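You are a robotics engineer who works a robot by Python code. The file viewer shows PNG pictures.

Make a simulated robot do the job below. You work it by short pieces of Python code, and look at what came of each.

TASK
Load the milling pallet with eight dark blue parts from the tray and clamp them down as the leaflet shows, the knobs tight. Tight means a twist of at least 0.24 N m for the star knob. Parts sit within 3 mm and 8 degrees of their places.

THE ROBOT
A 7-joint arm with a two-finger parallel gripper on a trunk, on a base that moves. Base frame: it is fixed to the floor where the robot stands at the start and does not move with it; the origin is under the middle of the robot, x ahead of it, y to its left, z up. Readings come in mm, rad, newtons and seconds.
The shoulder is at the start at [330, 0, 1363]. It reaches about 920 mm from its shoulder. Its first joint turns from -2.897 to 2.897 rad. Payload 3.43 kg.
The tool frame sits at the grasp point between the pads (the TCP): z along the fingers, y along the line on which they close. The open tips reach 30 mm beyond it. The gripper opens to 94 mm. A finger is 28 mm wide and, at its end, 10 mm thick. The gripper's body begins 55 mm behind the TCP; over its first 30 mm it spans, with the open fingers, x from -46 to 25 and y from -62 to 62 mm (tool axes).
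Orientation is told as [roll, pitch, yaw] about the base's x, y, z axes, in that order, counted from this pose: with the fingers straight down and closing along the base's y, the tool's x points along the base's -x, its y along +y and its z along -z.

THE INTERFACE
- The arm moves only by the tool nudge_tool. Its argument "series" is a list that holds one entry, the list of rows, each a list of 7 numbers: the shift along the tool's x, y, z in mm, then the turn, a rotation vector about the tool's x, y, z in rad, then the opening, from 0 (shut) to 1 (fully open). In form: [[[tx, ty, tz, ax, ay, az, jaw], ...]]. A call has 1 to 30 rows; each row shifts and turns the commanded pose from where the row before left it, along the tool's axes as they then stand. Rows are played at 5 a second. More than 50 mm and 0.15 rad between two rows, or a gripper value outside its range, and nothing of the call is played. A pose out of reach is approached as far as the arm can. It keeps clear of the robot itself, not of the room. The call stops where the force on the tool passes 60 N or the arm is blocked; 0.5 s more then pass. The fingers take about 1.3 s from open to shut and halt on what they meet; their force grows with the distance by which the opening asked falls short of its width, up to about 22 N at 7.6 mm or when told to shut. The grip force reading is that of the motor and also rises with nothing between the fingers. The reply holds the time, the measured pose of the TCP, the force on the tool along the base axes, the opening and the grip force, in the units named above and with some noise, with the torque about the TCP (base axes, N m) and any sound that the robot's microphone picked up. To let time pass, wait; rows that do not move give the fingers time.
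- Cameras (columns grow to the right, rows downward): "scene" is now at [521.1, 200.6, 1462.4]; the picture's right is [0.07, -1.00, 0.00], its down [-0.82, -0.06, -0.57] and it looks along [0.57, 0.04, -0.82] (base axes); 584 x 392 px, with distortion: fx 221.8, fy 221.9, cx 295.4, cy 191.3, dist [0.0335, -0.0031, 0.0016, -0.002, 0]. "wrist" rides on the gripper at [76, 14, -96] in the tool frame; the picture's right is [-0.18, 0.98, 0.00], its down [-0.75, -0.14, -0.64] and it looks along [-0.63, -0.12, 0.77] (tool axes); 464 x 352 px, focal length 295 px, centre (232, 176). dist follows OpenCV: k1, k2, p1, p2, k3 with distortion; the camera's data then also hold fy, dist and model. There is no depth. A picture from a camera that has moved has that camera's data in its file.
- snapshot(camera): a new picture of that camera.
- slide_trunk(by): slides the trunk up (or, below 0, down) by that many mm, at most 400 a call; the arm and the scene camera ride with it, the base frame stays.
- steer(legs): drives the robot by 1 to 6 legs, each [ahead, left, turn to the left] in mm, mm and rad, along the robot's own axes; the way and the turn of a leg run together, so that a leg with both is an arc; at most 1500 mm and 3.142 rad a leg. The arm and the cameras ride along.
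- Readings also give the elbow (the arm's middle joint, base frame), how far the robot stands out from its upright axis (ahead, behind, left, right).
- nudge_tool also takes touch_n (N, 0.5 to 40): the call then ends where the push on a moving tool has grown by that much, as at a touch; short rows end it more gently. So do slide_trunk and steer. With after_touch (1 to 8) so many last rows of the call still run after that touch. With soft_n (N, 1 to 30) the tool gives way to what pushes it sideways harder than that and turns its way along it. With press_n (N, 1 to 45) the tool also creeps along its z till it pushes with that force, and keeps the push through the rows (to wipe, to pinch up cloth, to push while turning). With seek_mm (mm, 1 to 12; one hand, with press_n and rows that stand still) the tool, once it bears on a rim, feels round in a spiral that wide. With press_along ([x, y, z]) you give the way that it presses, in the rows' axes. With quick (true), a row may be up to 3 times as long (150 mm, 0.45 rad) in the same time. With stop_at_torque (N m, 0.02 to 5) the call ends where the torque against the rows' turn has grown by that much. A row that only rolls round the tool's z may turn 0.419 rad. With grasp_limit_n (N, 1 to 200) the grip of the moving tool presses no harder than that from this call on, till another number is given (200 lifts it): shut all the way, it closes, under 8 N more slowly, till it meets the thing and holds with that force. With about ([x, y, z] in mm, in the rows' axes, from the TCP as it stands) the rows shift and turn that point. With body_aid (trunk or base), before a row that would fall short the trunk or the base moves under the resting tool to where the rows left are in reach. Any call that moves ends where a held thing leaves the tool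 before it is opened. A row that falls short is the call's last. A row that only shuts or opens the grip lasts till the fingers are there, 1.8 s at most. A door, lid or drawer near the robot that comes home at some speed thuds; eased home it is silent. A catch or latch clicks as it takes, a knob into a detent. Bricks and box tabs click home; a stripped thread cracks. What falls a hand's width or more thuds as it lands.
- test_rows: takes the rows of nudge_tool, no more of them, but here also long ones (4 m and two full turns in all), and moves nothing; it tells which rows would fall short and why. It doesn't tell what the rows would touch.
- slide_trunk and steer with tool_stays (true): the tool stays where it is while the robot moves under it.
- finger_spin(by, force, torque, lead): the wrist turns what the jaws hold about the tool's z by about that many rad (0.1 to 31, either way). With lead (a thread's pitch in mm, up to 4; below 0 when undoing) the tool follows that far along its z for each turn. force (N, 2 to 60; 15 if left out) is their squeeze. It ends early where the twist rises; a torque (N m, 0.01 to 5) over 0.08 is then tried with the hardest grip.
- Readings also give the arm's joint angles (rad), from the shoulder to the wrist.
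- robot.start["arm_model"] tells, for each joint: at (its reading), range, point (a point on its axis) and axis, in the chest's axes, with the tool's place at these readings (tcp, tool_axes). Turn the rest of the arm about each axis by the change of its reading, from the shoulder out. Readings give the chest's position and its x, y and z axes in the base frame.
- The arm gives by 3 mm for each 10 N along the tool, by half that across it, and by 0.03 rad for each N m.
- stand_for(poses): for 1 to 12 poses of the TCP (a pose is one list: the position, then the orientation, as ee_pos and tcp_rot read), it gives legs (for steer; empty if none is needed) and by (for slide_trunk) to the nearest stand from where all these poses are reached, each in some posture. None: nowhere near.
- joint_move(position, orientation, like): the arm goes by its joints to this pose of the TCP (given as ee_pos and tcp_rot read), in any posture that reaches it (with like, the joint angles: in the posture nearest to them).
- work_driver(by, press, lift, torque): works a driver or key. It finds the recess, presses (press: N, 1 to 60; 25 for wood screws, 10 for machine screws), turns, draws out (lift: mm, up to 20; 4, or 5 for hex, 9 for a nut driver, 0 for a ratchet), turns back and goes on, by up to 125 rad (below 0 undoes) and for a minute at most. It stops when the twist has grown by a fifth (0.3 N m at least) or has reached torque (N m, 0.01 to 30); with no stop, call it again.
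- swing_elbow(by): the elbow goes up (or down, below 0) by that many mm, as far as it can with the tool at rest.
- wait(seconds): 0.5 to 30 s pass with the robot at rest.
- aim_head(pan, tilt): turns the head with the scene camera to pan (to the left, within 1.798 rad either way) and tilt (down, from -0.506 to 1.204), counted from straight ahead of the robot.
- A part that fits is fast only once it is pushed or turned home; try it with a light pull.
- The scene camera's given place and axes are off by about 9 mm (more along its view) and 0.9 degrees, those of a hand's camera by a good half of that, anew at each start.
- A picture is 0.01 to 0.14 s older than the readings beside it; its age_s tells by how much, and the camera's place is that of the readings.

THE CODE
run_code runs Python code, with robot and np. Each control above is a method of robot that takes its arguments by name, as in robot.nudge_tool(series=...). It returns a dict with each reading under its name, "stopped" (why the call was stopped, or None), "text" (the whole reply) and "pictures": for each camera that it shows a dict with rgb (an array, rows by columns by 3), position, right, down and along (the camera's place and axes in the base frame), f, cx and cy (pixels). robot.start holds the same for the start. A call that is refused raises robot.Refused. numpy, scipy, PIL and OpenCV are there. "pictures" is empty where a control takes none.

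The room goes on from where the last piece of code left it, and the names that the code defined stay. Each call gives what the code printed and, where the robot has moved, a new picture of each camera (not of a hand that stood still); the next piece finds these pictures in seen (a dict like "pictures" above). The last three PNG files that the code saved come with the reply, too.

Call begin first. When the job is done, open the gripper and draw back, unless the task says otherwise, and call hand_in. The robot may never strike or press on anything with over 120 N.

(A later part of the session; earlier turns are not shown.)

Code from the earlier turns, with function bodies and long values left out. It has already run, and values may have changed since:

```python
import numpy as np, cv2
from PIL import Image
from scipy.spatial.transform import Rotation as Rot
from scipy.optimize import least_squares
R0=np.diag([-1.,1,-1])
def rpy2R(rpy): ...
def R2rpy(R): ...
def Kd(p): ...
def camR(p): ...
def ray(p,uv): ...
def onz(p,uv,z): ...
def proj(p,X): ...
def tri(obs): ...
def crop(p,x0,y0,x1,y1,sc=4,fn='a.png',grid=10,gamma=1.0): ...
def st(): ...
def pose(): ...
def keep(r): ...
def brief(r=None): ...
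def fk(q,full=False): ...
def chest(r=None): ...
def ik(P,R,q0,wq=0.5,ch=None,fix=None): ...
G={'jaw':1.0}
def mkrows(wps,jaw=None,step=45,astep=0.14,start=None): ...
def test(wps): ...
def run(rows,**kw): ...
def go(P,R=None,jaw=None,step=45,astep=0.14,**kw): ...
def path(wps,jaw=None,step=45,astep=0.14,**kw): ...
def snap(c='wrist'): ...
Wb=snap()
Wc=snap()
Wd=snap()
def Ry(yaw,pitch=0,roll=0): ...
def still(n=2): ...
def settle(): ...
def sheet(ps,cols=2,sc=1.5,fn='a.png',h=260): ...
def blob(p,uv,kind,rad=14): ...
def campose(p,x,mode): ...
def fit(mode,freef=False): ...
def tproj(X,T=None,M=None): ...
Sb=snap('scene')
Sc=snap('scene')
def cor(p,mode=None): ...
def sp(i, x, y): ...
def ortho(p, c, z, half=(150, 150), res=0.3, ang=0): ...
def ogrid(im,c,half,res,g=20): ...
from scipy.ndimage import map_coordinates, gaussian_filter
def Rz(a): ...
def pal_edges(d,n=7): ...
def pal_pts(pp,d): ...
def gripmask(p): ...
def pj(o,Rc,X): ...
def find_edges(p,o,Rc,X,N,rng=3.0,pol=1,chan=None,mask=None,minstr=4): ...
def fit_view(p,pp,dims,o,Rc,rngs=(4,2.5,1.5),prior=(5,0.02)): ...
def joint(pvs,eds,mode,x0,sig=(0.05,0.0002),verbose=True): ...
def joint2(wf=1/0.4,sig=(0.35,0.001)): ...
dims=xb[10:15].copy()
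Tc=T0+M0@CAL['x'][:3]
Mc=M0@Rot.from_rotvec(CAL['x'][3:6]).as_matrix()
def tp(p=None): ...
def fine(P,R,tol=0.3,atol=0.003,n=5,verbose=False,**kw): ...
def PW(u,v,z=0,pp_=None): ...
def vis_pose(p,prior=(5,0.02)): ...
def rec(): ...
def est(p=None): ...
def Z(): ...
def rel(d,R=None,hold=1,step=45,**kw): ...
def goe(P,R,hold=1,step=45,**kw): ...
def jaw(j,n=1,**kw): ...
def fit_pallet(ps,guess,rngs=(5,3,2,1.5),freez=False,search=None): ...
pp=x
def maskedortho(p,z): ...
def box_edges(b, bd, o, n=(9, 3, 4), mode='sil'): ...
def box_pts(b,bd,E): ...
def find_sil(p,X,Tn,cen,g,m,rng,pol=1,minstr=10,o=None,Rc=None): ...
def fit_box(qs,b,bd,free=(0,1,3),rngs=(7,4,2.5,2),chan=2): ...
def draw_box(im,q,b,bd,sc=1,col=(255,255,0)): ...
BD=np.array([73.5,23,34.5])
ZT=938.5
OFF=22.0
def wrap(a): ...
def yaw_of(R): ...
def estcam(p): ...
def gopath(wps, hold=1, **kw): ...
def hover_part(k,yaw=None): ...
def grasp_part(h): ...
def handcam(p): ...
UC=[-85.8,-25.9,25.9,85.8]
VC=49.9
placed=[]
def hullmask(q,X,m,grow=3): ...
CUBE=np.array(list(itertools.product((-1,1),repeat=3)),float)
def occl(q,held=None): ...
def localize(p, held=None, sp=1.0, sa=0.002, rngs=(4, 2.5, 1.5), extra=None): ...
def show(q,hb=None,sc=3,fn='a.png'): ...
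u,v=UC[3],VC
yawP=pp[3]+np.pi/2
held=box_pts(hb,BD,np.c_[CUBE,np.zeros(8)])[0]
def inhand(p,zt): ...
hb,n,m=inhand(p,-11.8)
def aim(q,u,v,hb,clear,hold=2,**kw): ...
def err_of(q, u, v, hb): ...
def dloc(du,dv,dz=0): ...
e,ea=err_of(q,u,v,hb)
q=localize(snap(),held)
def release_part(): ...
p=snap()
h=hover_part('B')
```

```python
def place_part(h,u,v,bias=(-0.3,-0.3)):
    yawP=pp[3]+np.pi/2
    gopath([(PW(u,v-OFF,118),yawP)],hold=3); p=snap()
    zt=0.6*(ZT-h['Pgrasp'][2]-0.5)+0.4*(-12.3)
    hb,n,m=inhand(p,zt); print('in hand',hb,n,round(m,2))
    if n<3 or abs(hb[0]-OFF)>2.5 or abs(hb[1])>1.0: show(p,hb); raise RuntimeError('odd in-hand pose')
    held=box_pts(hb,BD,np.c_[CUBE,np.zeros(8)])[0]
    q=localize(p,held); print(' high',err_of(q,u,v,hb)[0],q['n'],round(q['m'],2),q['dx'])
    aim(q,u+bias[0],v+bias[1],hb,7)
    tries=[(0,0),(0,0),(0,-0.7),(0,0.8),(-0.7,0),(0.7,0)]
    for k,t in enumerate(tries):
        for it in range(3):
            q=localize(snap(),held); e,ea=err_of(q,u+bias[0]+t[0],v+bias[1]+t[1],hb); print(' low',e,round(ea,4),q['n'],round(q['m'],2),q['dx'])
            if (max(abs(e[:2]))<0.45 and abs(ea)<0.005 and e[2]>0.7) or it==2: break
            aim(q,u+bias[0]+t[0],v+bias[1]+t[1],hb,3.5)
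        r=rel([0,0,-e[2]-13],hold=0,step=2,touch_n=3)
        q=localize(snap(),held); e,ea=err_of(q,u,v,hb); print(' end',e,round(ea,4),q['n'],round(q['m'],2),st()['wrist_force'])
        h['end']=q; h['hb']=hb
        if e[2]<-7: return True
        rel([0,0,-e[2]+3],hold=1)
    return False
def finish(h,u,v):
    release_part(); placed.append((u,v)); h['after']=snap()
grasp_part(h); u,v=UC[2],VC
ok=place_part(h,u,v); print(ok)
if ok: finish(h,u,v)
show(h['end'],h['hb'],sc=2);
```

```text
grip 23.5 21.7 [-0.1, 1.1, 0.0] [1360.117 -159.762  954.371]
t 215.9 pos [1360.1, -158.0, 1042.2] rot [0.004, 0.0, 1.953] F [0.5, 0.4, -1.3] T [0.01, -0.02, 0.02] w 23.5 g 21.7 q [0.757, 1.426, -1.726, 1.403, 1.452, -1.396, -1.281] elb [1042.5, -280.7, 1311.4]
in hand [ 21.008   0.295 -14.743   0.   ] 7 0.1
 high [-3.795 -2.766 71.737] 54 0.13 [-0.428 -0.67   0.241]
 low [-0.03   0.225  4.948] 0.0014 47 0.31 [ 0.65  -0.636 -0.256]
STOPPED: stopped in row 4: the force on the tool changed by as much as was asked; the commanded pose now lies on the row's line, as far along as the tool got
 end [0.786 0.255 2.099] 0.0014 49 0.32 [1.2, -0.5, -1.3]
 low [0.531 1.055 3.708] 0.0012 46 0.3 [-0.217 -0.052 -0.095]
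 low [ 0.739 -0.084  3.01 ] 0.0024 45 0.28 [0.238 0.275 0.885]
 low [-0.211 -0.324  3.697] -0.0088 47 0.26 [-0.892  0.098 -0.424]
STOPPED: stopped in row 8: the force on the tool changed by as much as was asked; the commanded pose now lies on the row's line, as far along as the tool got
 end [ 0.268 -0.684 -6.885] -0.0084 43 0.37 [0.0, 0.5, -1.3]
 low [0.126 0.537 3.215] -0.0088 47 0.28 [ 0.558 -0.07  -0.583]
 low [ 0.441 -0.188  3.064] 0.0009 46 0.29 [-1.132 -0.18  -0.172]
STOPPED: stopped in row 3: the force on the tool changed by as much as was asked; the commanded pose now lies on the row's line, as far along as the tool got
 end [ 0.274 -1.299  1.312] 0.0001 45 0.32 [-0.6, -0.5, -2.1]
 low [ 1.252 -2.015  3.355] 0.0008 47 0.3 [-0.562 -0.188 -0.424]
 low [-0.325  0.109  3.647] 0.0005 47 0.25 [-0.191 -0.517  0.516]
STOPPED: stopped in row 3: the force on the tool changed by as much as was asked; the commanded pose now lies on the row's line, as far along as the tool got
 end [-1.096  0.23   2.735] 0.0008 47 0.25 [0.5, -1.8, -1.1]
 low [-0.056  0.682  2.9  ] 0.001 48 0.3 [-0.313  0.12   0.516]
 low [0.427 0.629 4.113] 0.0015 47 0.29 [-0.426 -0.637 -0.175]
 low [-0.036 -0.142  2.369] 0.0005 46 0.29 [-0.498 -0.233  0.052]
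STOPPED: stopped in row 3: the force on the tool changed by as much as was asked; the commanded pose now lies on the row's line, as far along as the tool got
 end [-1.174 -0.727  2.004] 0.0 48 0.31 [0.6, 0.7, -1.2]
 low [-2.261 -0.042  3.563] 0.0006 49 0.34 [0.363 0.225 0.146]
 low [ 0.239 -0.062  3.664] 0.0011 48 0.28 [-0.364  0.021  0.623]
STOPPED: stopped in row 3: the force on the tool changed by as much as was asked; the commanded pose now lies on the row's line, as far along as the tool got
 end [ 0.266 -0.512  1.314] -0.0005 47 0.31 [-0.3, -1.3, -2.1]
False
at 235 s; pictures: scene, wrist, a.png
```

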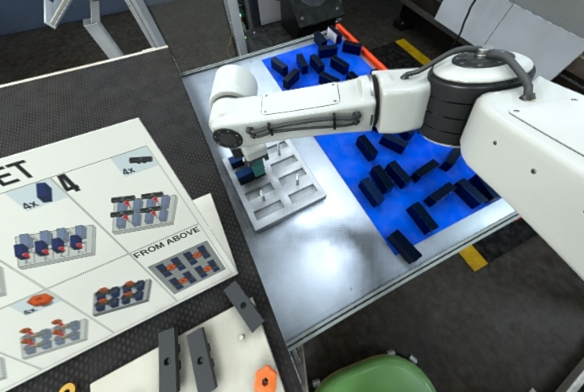

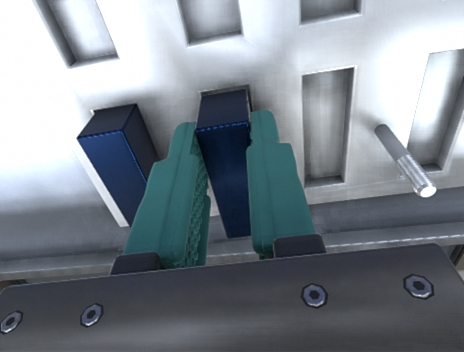

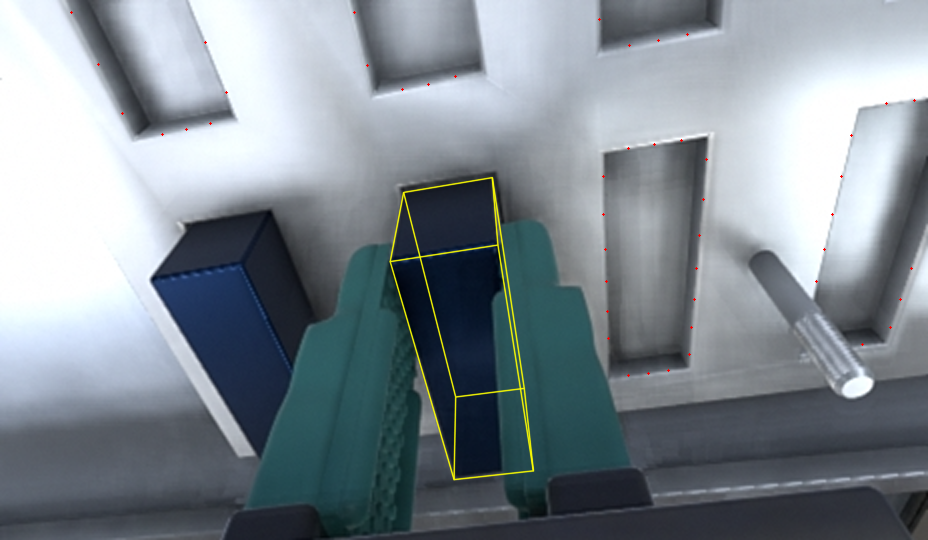

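```python
p=snap()
def inhand_edges(p,hb,bd=BD):
    qh=handcam(p); im=p['rgb'].astype(float)
    # part mask: blue or grey dark versus teal / bright
    return qh
im=crop(p,170,75,290,255,7,None,gamma=0.6)
hb2,n,m=inhand(p,-16.7); print(hb2,n,m)
qh=handcam(p); X=box_pts(hb2,BD,np.c_[CUBE,np.zeros(8)])[0]
for u_ in proj(qh,X): cv2.drawMarker(im,tuple(((u_-[170,75]+.5)*7).astype(int).tolist()),(255,255,0),cv2.MARKER_CROSS,9,1)
q=localize(p,held)
for a in(-1,1):
    u_=proj(q,PW(u+a*dims[3]/2,v-dims[4]/2,0)); cv2.drawMarker(im,tuple(((u_-[170,75]+.5)*7).astype(int).tolist()),(255,0,0),cv2.MARKER_CROSS,9,1)
print(err_of(q,u,v,hb2))
Image.fromarray(im).save('a.png')
```

```text
[ 21.878  -0.021 -16.7     0.   ] 13 0.1684374946925142
(array([1.073, 0.364, 0.961]), np.float64(0.0007812429502331852))
at 235 s; pictures: a.png
```

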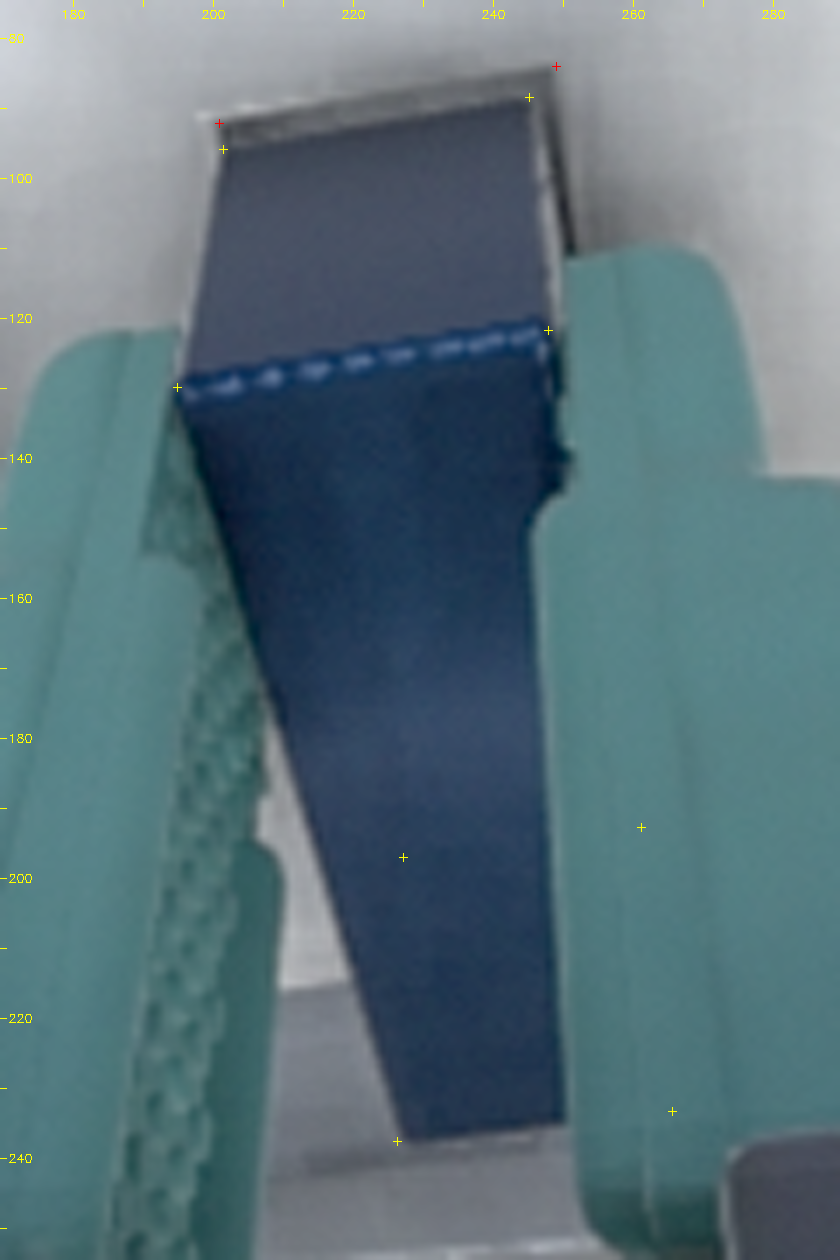

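```python
HA=0.008
def inhand(p,zt):
    qh=handcam(p); x,n,m=fit_box([qh],np.array([OFF,0,zt,HA]),BD,free=(0,1),rngs=(5,3,2)); return x[:4],n,m
def aim(q,u,v,hb,clear,hold=2,**kw):
    yawP=pp[3]+np.pi/2-hb[3]; R=Ry(yawP)
    T=PW(u,v,clear)-R@R0.T@np.array([hb[0],hb[1],hb[2]-BD[2]])
    r=run(mkrows([(T,R)],start=(q['P'],q['R']),step=30)+[Z()]*hold,**kw); return T
def err_of(q,u,v,hb):
    c=q['P']+q['R']@R0.T@np.array([hb[0],hb[1],hb[2]-BD[2]])
    return Rz(pp[3]).T@(c-PW(u,v,0)), wrap(yaw_of(q['R'])+hb[3]-pp[3]-np.pi/2)
def insert(h,u,v,hb,tries=4):
    held=box_pts(hb,BD,np.c_[CUBE,np.zeros(8)])[0]
    for k in range(tries):
        for it in range(3):
            q=localize(snap(),held); e,ea=err_of(q,u,v,hb); print(' low',e,round(ea,4),q['n'],round(q['m'],2),q['dx'])
            if (max(abs(e[:2]))<0.5 and abs(ea)<0.006 and e[2]>0.7) or it==2: break
            aim(q,u,v,hb,4)
        r=rel([0,0,-e[2]-14],hold=0,step=2,touch_n=3)
        q=localize(snap(),held); e,ea=err_of(q,u,v,hb); print(' end',e,round(ea,4),q['n'],round(q['m'],2),st()['wrist_force'])
        if e[2]>-4.5:
            r=keep(robot.nudge_tool(series=[[Z()]*5],press_n=8,seek_mm=1.5))
            q=localize(snap(),held); e,ea=err_of(q,u,v,hb); print(' seek',e,round(ea,4),q['n'],round(q['m'],2),st()['wrist_force'],q['dx'],r['text'].split('\n')[-1])
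        h['end']=q; h['hb']=hb
        if e[2]<-6: return True
        rel([0,0,-e[2]+4],hold=1)
    return False
hb,n,m=inhand(snap(),-16.7); print(hb)
ok=insert(h,u,v,hb,1); print(ok); show(h['end'],hb,sc=2);
```

```text
[ 22.021  -0.018 -16.7     0.008]
 low [1.074 0.449 0.917] 0.0085 45 0.29 [ 0.397 -1.05  -0.142]
 low [-0.532  0.244  4.094] -0.0003 50 0.33 [-0.199  0.178 -0.059]
 low [0.444 0.085 3.572] -0.0004 50 0.28 [-0.079 -0.317  0.385]
STOPPED: stopped in row 8: the force on the tool changed by as much as was asked; the commanded pose now lies on the row's line, as far along as the tool got
 end [ 0.141  0.081 -8.997] -0.0007 45 0.33 [0.9, 0.2, -1.3]
True
at 239 s; pictures: scene, wrist, a.png
```

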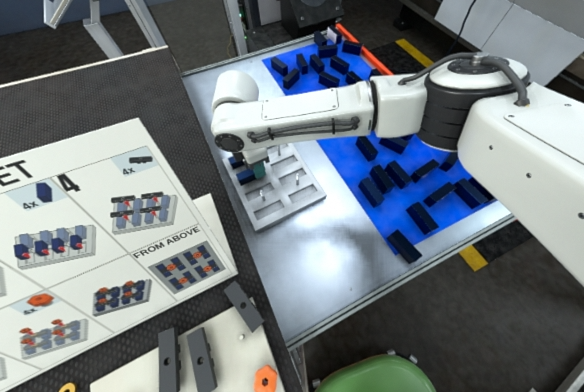

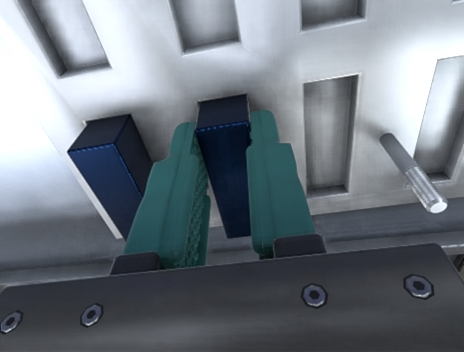

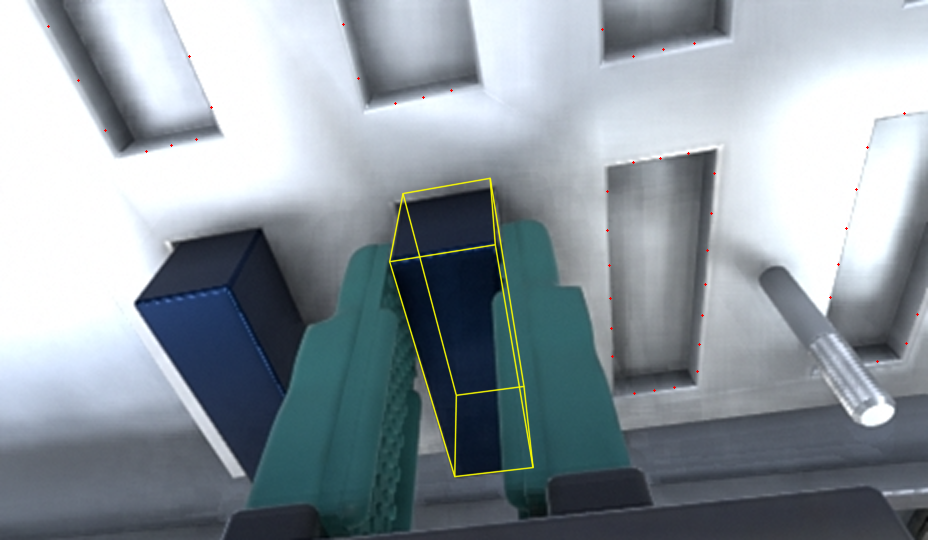

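```python
finish(h,u,v)
def place_part(h,u,v):
    yawP=pp[3]+np.pi/2-HA
    gopath([(PW(u,v-OFF,118),yawP)],hold=3); p=snap()
    zt=ZT-h['Pgrasp'][2]-0.75
    hb,n,m=inhand(p,zt); print('in hand',hb,n,round(m,2))
    if n<3 or abs(hb[0]-OFF)>2.5 or abs(hb[1])>1.0: show(p,hb); raise RuntimeError('odd in-hand pose')
    held=box_pts(hb,BD,np.c_[CUBE,np.zeros(8)])[0]
    q=localize(p,held); print(' high',err_of(q,u,v,hb)[0],q['n'],round(q['m'],2),q['dx'])
    aim(q,u,v,hb,7)
    return insert(h,u,v,hb)
def do_part(k,u,v,yaw=None):
    global h
    h=hover_part(k,yaw)
    if h['n']<20 or h['m']>0.7: Image.fromarray(h['im']).save('b.png'); raise RuntimeError('poor fit')
    grasp_part(h)
    if not 22.5<h['w']<24.8: raise RuntimeError('odd width')
    ok=place_part(h,u,v)
    if ok: finish(h,u,v)
    return np.hstack([h['im'],show(h['end'],h['hb'],sc=2,fn=None)]),ok
im,ok=do_part('C',UC[1],VC); print(ok); Image.fromarray(im).save('a.png')
```

```text
part C [1275.685 -197.144  938.5      0.134] 32 0.24 corr [ 1.902 -0.089] -0.0044639930802991
grip 23.7 21.9 [0.3, 0.1, 0.8] [1253.836 -200.24   951.167]
t 251.8 pos [1254.6, -201.8, 1041.4] rot [-0.001, 0.002, 0.13] F [0.0, 0.4, -1.2] T [-0.02, -0.01, -0.01] w 23.7 g 21.9 q [1.105, 1.274, -1.635, 1.848, 1.267, -1.593, 0.627] elb [945.3, -354.2, 1251.5]
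in hand [ 21.473   0.373 -13.417   0.008] 12 0.23
 high [-1.133 -0.105 69.896] 44 0.13 [-0.053 -0.439  0.349]
 low [0.88  0.204 5.158] -0.0005 37 0.32 [-0.009  0.152  0.147]
 low [0.979 0.28  5.341] -0.0011 37 0.32 [-0.049  0.413  0.719]
 low [-1.379  0.119  3.684] -0.0012 40 0.48 [ 0.537 -0.095  0.287]
STOPPED: stopped in row 8: the force on the tool changed by as much as was asked; the commanded pose now lies on the row's line, as far along as the tool got
 end [-0.673  0.299 -8.074] 0.0005 36 0.35 [0.6, -0.1, -2.2]
True
at 263 s; pictures: scene, wrist, a.png
```

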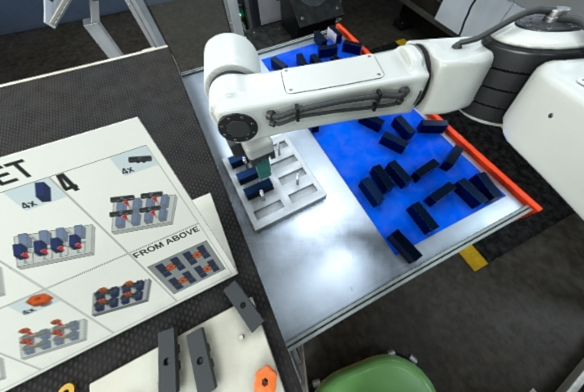

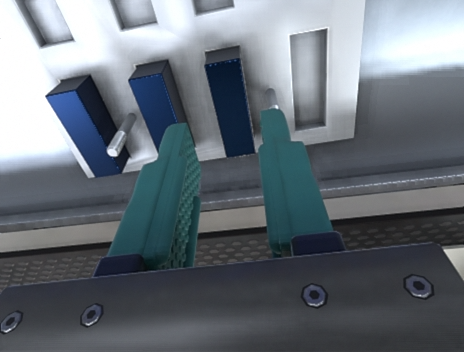

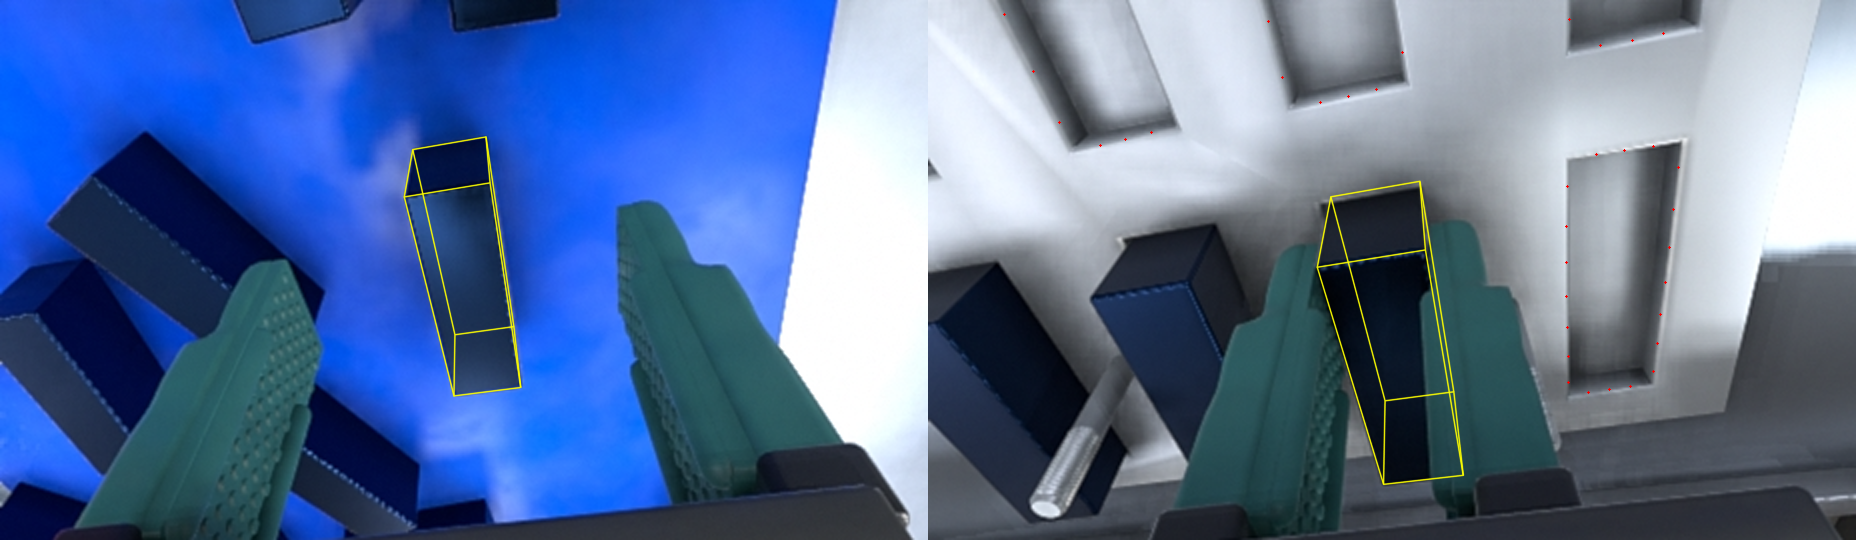

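```python
def unflip(x,y,H=352): return (463-((x+.5)/3-.5),H-1-((y+.5)/3-.5))
print(tri([(cor(Wb),unflip(903,299)),(cor(Wc),unflip(864,108,260)),(Sc,(139,119.5)),(Sb,(281,23))]))
print(tri([(cor(Wb),unflip(1138,905)),(cor(Wd),unflip(1040,680,260)),(Sc,(237.5,273))]))
P=PW(UC[0],VC-OFF,118); q,e,er,pts=ik(P,Ry(yawP),np.array(st()['joint angles']),wq=3); print(P,q,pts[3:])
brief()
```

```text
(array([1167.569,  234.802, 1267.296]), [array([-1.7,  0.2]), array([-3.3,  0.4]), array([-2.2, -5.4]), array([-2.6,  2.4])])
(array([1017.58 ,  213.625, 1005.274]), [array([-3.2, -0.8]), array([-2.7, -2.3]), array([-2.8, -1.5])])
[1170.166  107.001 1042.408] [ 0.586  1.325 -1.756  2.13   1.265 -1.549 -0.194] [[1071.622 -222.302 1266.134]
 [1106.811 -117.073 1252.428]
 [1170.179  106.988 1247.408]
 [1170.184  106.995 1177.408]]
t 262.7 pos [1225.1, 120.2, 1048.2] rot [0.006, 0.008, 1.765] F [-0.6, -0.3, -0.1] T [0.0, 0.0, 0.01] w 32.6 g 0.0 q [0.492, 1.351, -1.7, 1.918, 1.321, -1.536, -0.312] elb [1089.4, -191.9, 1280.0]
at 263 s; pictures: none, as the robot has not moved
```

```python
im,ok=do_part('D',UC[0],VC); print(ok); Image.fromarray(im).save('a.png')
```

```text
part D [1135.434 -144.12   938.5      0.169] 32 0.23 corr [-1.918  0.79 ] -0.0015168807017595098
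grip 23.8 21.8 [0.0, -0.5, -0.4] [1113.279 -149.082  952.807]
t 272.0 pos [1114.7, -147.1, 1042.8] rot [-0.004, -0.002, 0.17] F [0.6, -0.4, -1.8] T [-0.04, 0.03, -0.04] w 23.8 g 22.2 q [1.353, 1.201, -1.787, 2.377, 1.157, -1.696, 0.876] elb [864.1, -383.1, 1223.4]
in hand [ 20.971   0.571 -15.057   0.008] 11 0.22
 high [-1.668 -2.997 68.847] 24 0.29 [ 0.151 -0.486  0.067]
 low [ 0.369 -0.181  6.78 ] -0.0 15 0.48 [ 0.835 -0.274  0.173]
STOPPED: stopped in row 8: the force on the tool changed by as much as was asked; the commanded pose now lies on the row's line, as far along as the tool got
 end [ 0.283 -0.184 -5.441] 0.0016 13 0.37 [-0.3, -1.4, -1.0]
 low [0.076 0.346 4.834] 0.0002 14 0.2 [ 0.154 -0.716 -0.242]
STOPPED: stopped in row 5: the force on the tool changed by as much as was asked; the commanded pose now lies on the row's line, as far along as the tool got
 end [0.54  0.112 0.366] 0.0026 12 0.27 [-0.4, -0.6, -1.4]
STOPPED: stopped in row 5: it sank and bears again, or is held from two sides; the commanded pose is now the measured one
 seek [-0.531 -1.895 -7.465] -0.0195 13 0.42 [0.6, 2.1, -1.2] [ 0.112 -0.815 -0.627] stopped in row 5: it sank and bears again, or is held from two sides; the commanded pose is now the measured one
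True
at 289 s; pictures: scene, wrist, a.png
```

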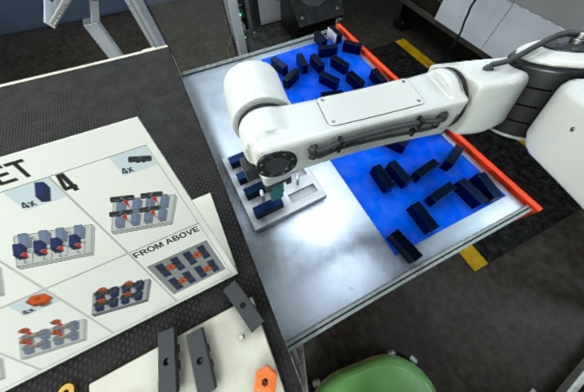

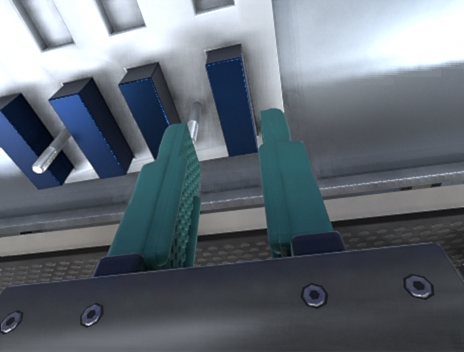

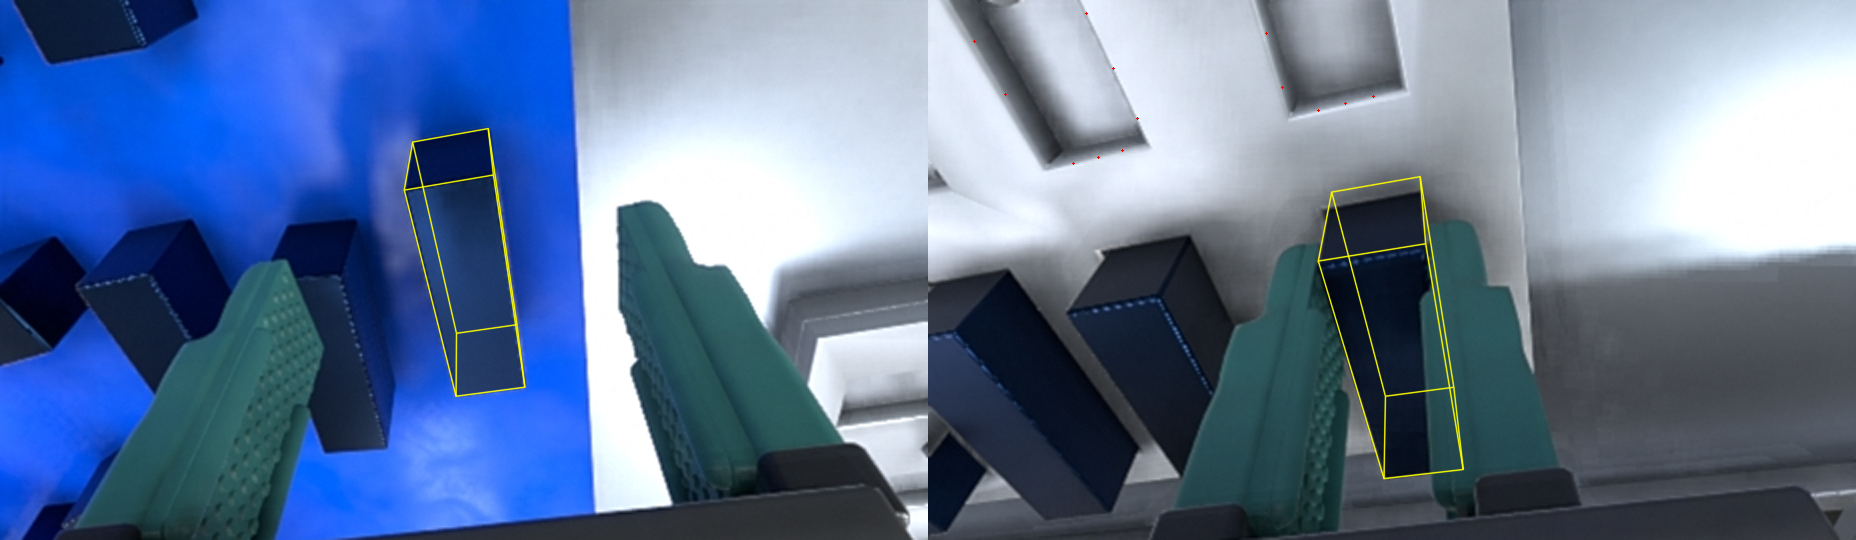

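```python
G['jaw']=1.0
ov=[]
for P,y in [(PW(0,-50,130),pp[3]+np.pi/2),(PW(-30,-30,120),pp[3]+0.9),(PW(40,-30,120),pp[3]+2.3)]:
    gopath([(P,y)],hold=3); p=snap(); q=localize(p); print(q['n'],q['m'],q['dx'],q['da']); ov.append(q)
def check_parts(ov,lst):
    for (u,v) in lst:
        c=PW(u,v,25.5); x,n,m=fit_box(ov,np.r_[c,pp[3]+np.pi/2],BD,free=(0,1,2,3),rngs=(3,2,2),chan=0)
        print((u,v),Rz(pp[3]).T@(x[:3]-PW(u,v,0)),round(x[3]-pp[3]-np.pi/2,4),n,round(m,2))
check_parts(ov,placed)
im=np.hstack([ortho(ov[i],pp[:2],pp[2],(135,120),0.3,pp[3]) for i in (0,1)]); Image.fromarray(im).save('a.png')
ims=[]
for q in ov:
    im=cv2.resize(q['rgb'][:260],None,fx=1.7,fy=1.7,interpolation=cv2.INTER_CUBIC)
    for (u,v) in placed: draw_box(im,q,np.r_[PW(u,v,25.5),pp[3]+np.pi/2],[73.5,23,25.5],1.7)
    ims.append(im)
Image.fromarray(np.hstack(ims[1:])).save('b.png')
```

```text
68 0.09941696562572369 [0.012 0.515 0.021] [-0. -0. -0.]
54 0.12019395480746475 [ 0.296 -0.101 -0.235] [-0.  0.  0.]
53 0.13370556626129276 [ 0.639  0.379 -0.217] [ 0.    -0.001 -0.001]
(85.8, 49.9) [ 0.022  0.318 25.502] 0.0085 46 0.15
(25.9, 49.9) [-0.028  0.162 25.786] -0.0043 63 0.13
(-25.9, 49.9) [-0.316 -0.065 25.875] 0.0049 61 0.15
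(-85.8, 49.9) [ 0.042 -0.527 25.871] -0.0115 41 0.18
at 295 s; pictures: scene, wrist, a.png, b.png
```

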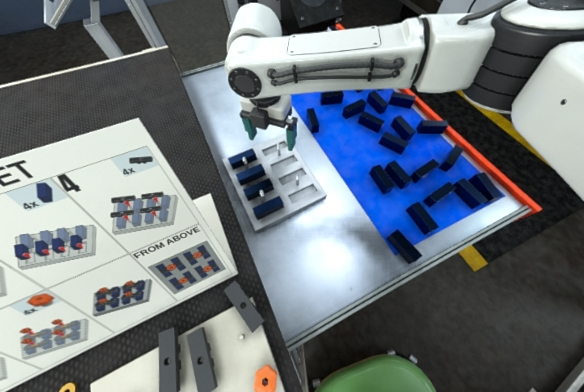

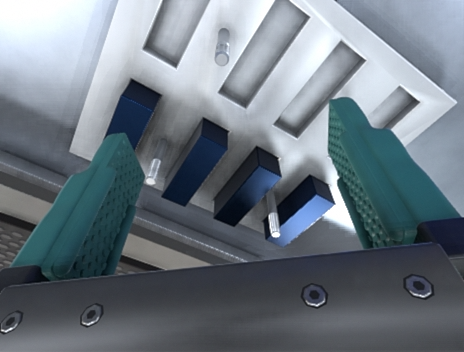

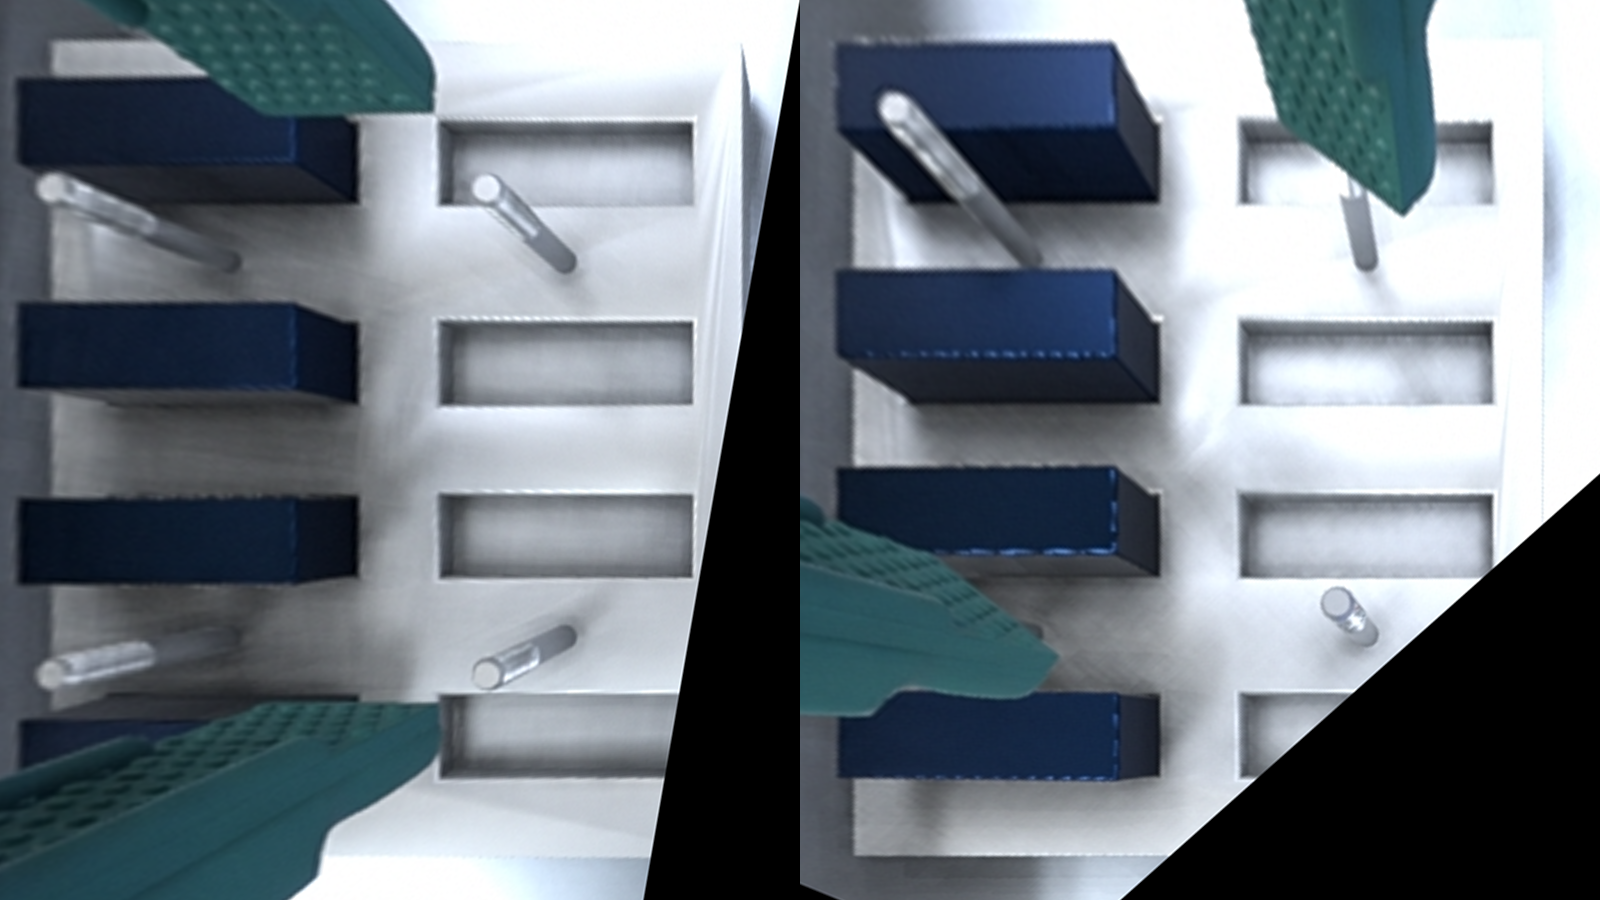

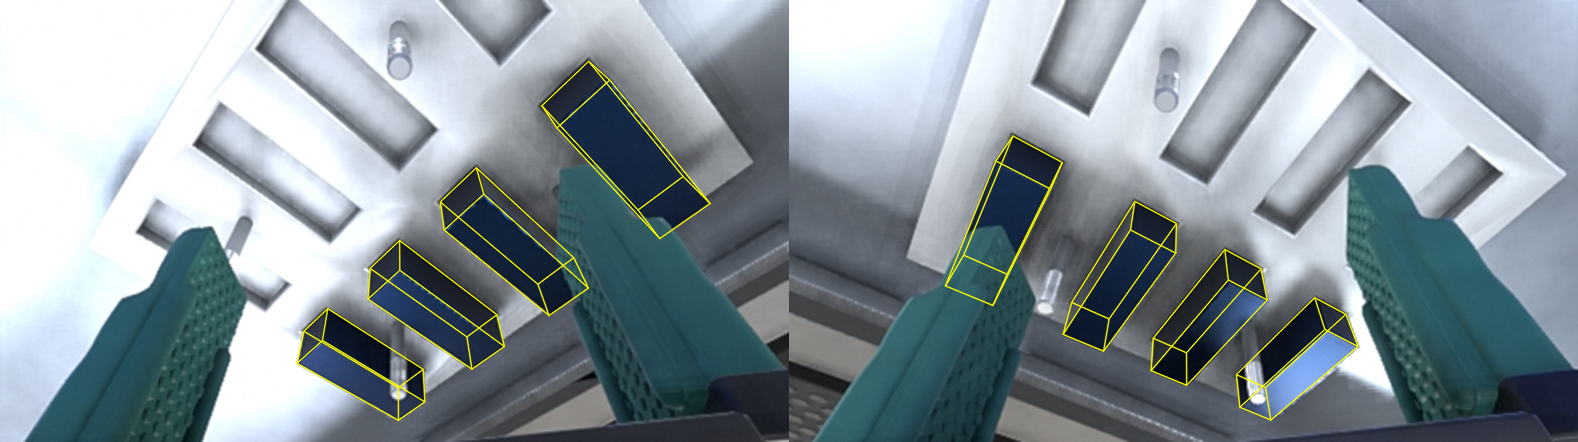

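```python
def outer_pts():
    E=[]
    for t in np.linspace(-.93,.93,24): E.append((t*122,-103,0,-1))
    for t in np.linspace(-.93,.93,20): E+= [(122.2,t*103,1,0),(-122.2,t*103,-1,0)]
    E=np.array(E,float); Rr=Rz(pp[3]); return np.c_[E[:,:2],np.zeros(len(E))]@Rr.T+pp[:3], np.c_[E[:,2:],np.zeros(len(E))]@Rr.T
HT=25.7
EXTRA=[]   # corner sets of further things on the pallet
def localize(p,held=None,sp=1.0,sa=0.002,rngs=(4,2.5,1.5)):
    q=estcam(p); o,Rc=q['position'],camR(q); x=np.zeros(6)
    m0=gripmask(q).copy()
    for u in(-55.8,55.8):
        for v in(-VC,VC): hullmask(q,[PW(u+3.5*a,v+3.5*b,26+26*c) for a,b,c in CUBE],m0,2)
    if held is not None: hullmask(handcam(q),held,m0,3)
    for Xe in EXTRA: hullmask(q,Xe,m0,3)
    pm={}
    for (u,v) in placed:
        mm=np.zeros_like(m0); hullmask(q,[PW(u+12*a,v+37*b,13+13*c) for a,b,c in CUBE],mm,3); pm[u,v]=mm
    m=m0.copy()
    for mm in pm.values(): m|=mm
    X,N=pal_pts(pp,dims); Xo,No=outer_pts(); g=gaussian_filter(q['rgb'][...,0].astype(float),0.5)
    cp=lambda x:(o+x[:3],Rot.from_rotvec(x[3:]).as_matrix()@Rc)
    for rg in rngs:
        A=[];o1,R1=cp(x)
        I,U,Nn=find_edges(q,o1,R1,X,N,rg,mask=m); A.append((X[I],U,Nn))
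        I,U,Nn=find_edges(q,o1,R1,Xo,No,min(rg,2.5),pol=0,mask=m,minstr=6); A.append((Xo[I],U,Nn))
        for (u,v) in placed:
            mk=m0.copy()
            for k_,mm in pm.items():
                if k_!=(u,v): mk|=mm
            b=np.r_[PW(u,v,HT),pp[3]+np.pi/2]; bd=[73.5,23.2,HT]; E=box_edges(b,bd,o1,n=(7,2,2)); E=E[E[:,2]>-0.99]
            Xb,Tn,cen=box_pts(b,bd,E); I,U,Nn=find_sil(q,Xb,Tn,cen,g,mk,rg,o=o1,Rc=R1,minstr=15); A.append((Xb[I],U,Nn))
        XA,U,Nn=[np.concatenate([a[i] for a in A]) for i in range(3)]
        def f(x):
            r_=((pj(*cp(x),XA)-U)*Nn).sum(1)
            return np.r_[np.sign(r_)*np.sqrt(np.log1p((r_/.4)**2))*0.7,x[:3]/sp,x[3:]/sa]
        so=least_squares(f,x,x_scale=[1,1,1,.005,.005,.005]); x=so.x
    o2,R2=cp(x); R=R2@Mc.T; P=o2-R@Tc
    e=((pj(o2,R2,XA)-U)*Nn).sum(1)
    q2=dict(q); q2.update(position=o2,right=R2[:,0],down=R2[:,1],along=R2[:,2],P=P,R=R,U=U,n=len(U),m=np.median(np.abs(e)) if len(U) else 9,dx=P-q['P'],da=x[3:])
    return q2
for q in ov:
    q2=localize(q['raw']); print(q2['n'],q2['m'],q2['P']-q['P'])
im,ok=do_part('K',UC[3],-VC); print(ok); Image.fromarray(im).save('a.png')
```

```text
120 0.14301119496774475 [ 0.126 -0.059  0.05 ]
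119 0.1926728586499621 [ 0.117 -0.189  0.431]
121 0.1514449861718149 [-0.104 -0.057  0.131]
part K [1429.262  -80.435  938.5     -0.083] 32 0.28 corr [ 0.066 -1.533] -0.001197150675433717
grip 23.5 21.9 [-0.2, -0.5, 0.3] [1407.204  -79.364  952.687]
t 307.0 pos [1407.7, -79.2, 1043.5] rot [0.001, -0.005, -0.082] F [0.6, 0.0, -2.7] T [0.03, 0.0, 0.04] w 23.5 g 21.8 q [0.511, 1.321, -1.522, 1.155, 1.319, -1.51, 0.735] elb [1081.5, -195.9, 1277.5]
in hand [ 20.488   0.263 -14.937   0.008] 13 0.25
 high [-1.128 -2.079 68.603] 89 0.21 [ 0.199 -0.278 -0.242]
 low [-0.007 -0.446  6.555] 0.0016 60 0.3 [ 0.121 -0.819 -0.263]
STOPPED: stopped in row 6: the force on the tool changed by as much as was asked; the commanded pose now lies on the row's line, as far along as the tool got
 end [0.714 0.237 0.868] 0.0017 55 0.39 [0.6, -2.4, 0.5]
STOPPED: stopped in row 5: it sank and bears again, or is held from two sides; the commanded pose is now the measured one
 seek [ 0.202 -0.5   -8.087] -0.0005 47 0.3 [0.7, 0.1, -1.0] [ 0.177 -0.775 -0.275] stopped in row 5: it sank and bears again, or is held from two sides; the commanded pose is now the measured one
True
at 321 s; pictures: scene, wrist, a.png
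```

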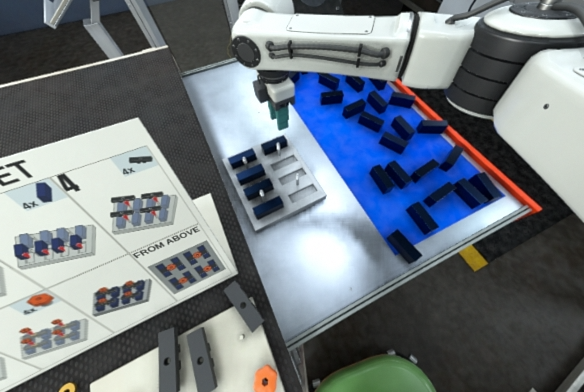

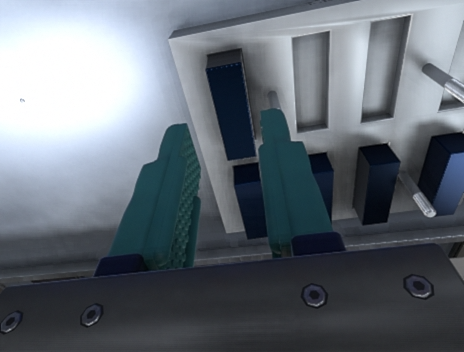

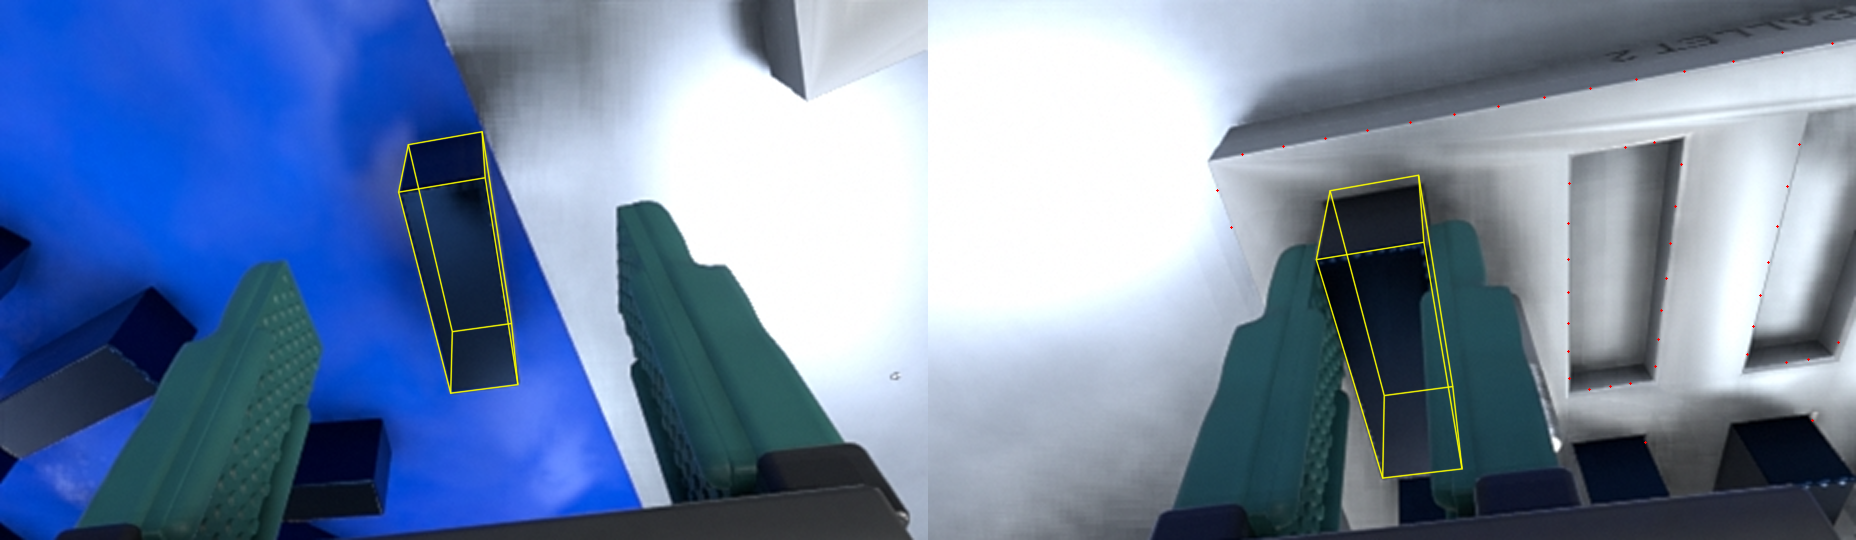

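```python
im,ok=do_part('H',UC[2],-VC); print(ok); Image.fromarray(im).save('a.png')
if ok:
    im,ok=do_part('G',UC[1],-VC); print(ok); Image.fromarray(im).save('b.png')
```

```text
part H [1365.003 -254.996  938.5      0.638] 25 0.18 corr [ 0.423 -2.28 ] 0.00313627964630403
grip 23.6 21.8 [-0.3, -0.7, -0.7] [1348.738 -269.181  953.797]
t 329.4 pos [1347.3, -267.7, 1045.6] rot [-0.003, -0.003, 0.634] F [-0.2, 1.0, -0.5] T [0.0, 0.02, -0.01] w 23.6 g 21.9 q [0.901, 1.34, -1.576, 1.323, 1.346, -1.508, -0.199] elb [1007.4, -312.2, 1279.6]
in hand [ 22.068   0.289 -16.047   0.008] 13 0.16
 high [-1.291 -1.833 63.378] 114 0.2 [ 0.526 -0.318 -0.836]
 low [-1.028  0.016  9.305] 0.0056 77 0.21 [ 0.222 -0.486  0.895]
 low [ 0.667 -0.166  3.78 ] -0.0001 72 0.15 [-0.199 -0.436  0.116]
 low [0.014 0.181 3.856] -0.0002 72 0.18 [-0.035 -1.012  0.14 ]
STOPPED: stopped in row 4: the force on the tool changed by as much as was asked; the commanded pose now lies on the row's line, as far along as the tool got
 end [ 0.446  0.04  -0.37 ] 0.0014 65 0.17 [-0.4, 0.8, -0.5]
STOPPED: stopped in row 5: it sank and bears again, or is held from two sides; the commanded pose is now the measured one
 seek [-0.135 -0.517 -9.14 ] -0.0173 56 0.11 [-0.4, -1.4, -1.6] [-0.2   -0.079  0.417] stopped in row 5: it sank and bears again, or is held from two sides; the commanded pose is now the measured one
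True
part G [1268.065 -280.953  938.5      0.636] 31 0.29 corr [0.577 0.78 ] -0.0003471025609420586
grip 23.8 22.0 [-0.2, -0.5, 0.1] [1249.794 -293.633  951.032]
t 358.2 pos [1251.3, -293.4, 1041.5] rot [-0.001, -0.004, 0.639] F [-1.3, -0.2, -1.7] T [0.0, 0.04, 0.0] w 23.8 g 22.2 q [1.206, 1.29, -1.623, 1.724, 1.286, -1.56, -0.106] elb [916.0, -375.4, 1256.4]
in hand [ 21.465  -0.018 -13.282   0.008] 7 0.04
 high [ 0.179 -2.046 68.487] 103 0.15 [ 0.796 -0.551  0.047]
 low [ 0.584 -0.379  7.045] 0.0013 70 0.14 [ 0.911 -0.175 -1.265]
 low [0.219 0.038 4.629] 0.0014 65 0.11 [-0.021 -1.366 -0.666]
STOPPED: stopped in row 10: the force on the tool changed by as much as was asked; the commanded pose now lies on the row's line, as far along as the tool got
 end [ 0.569 -0.468 -9.33 ] 0.0018 58 0.14 [-0.3, -0.5, -1.2]
True
at 368 s; pictures: scene, wrist, a.png, b.png
```

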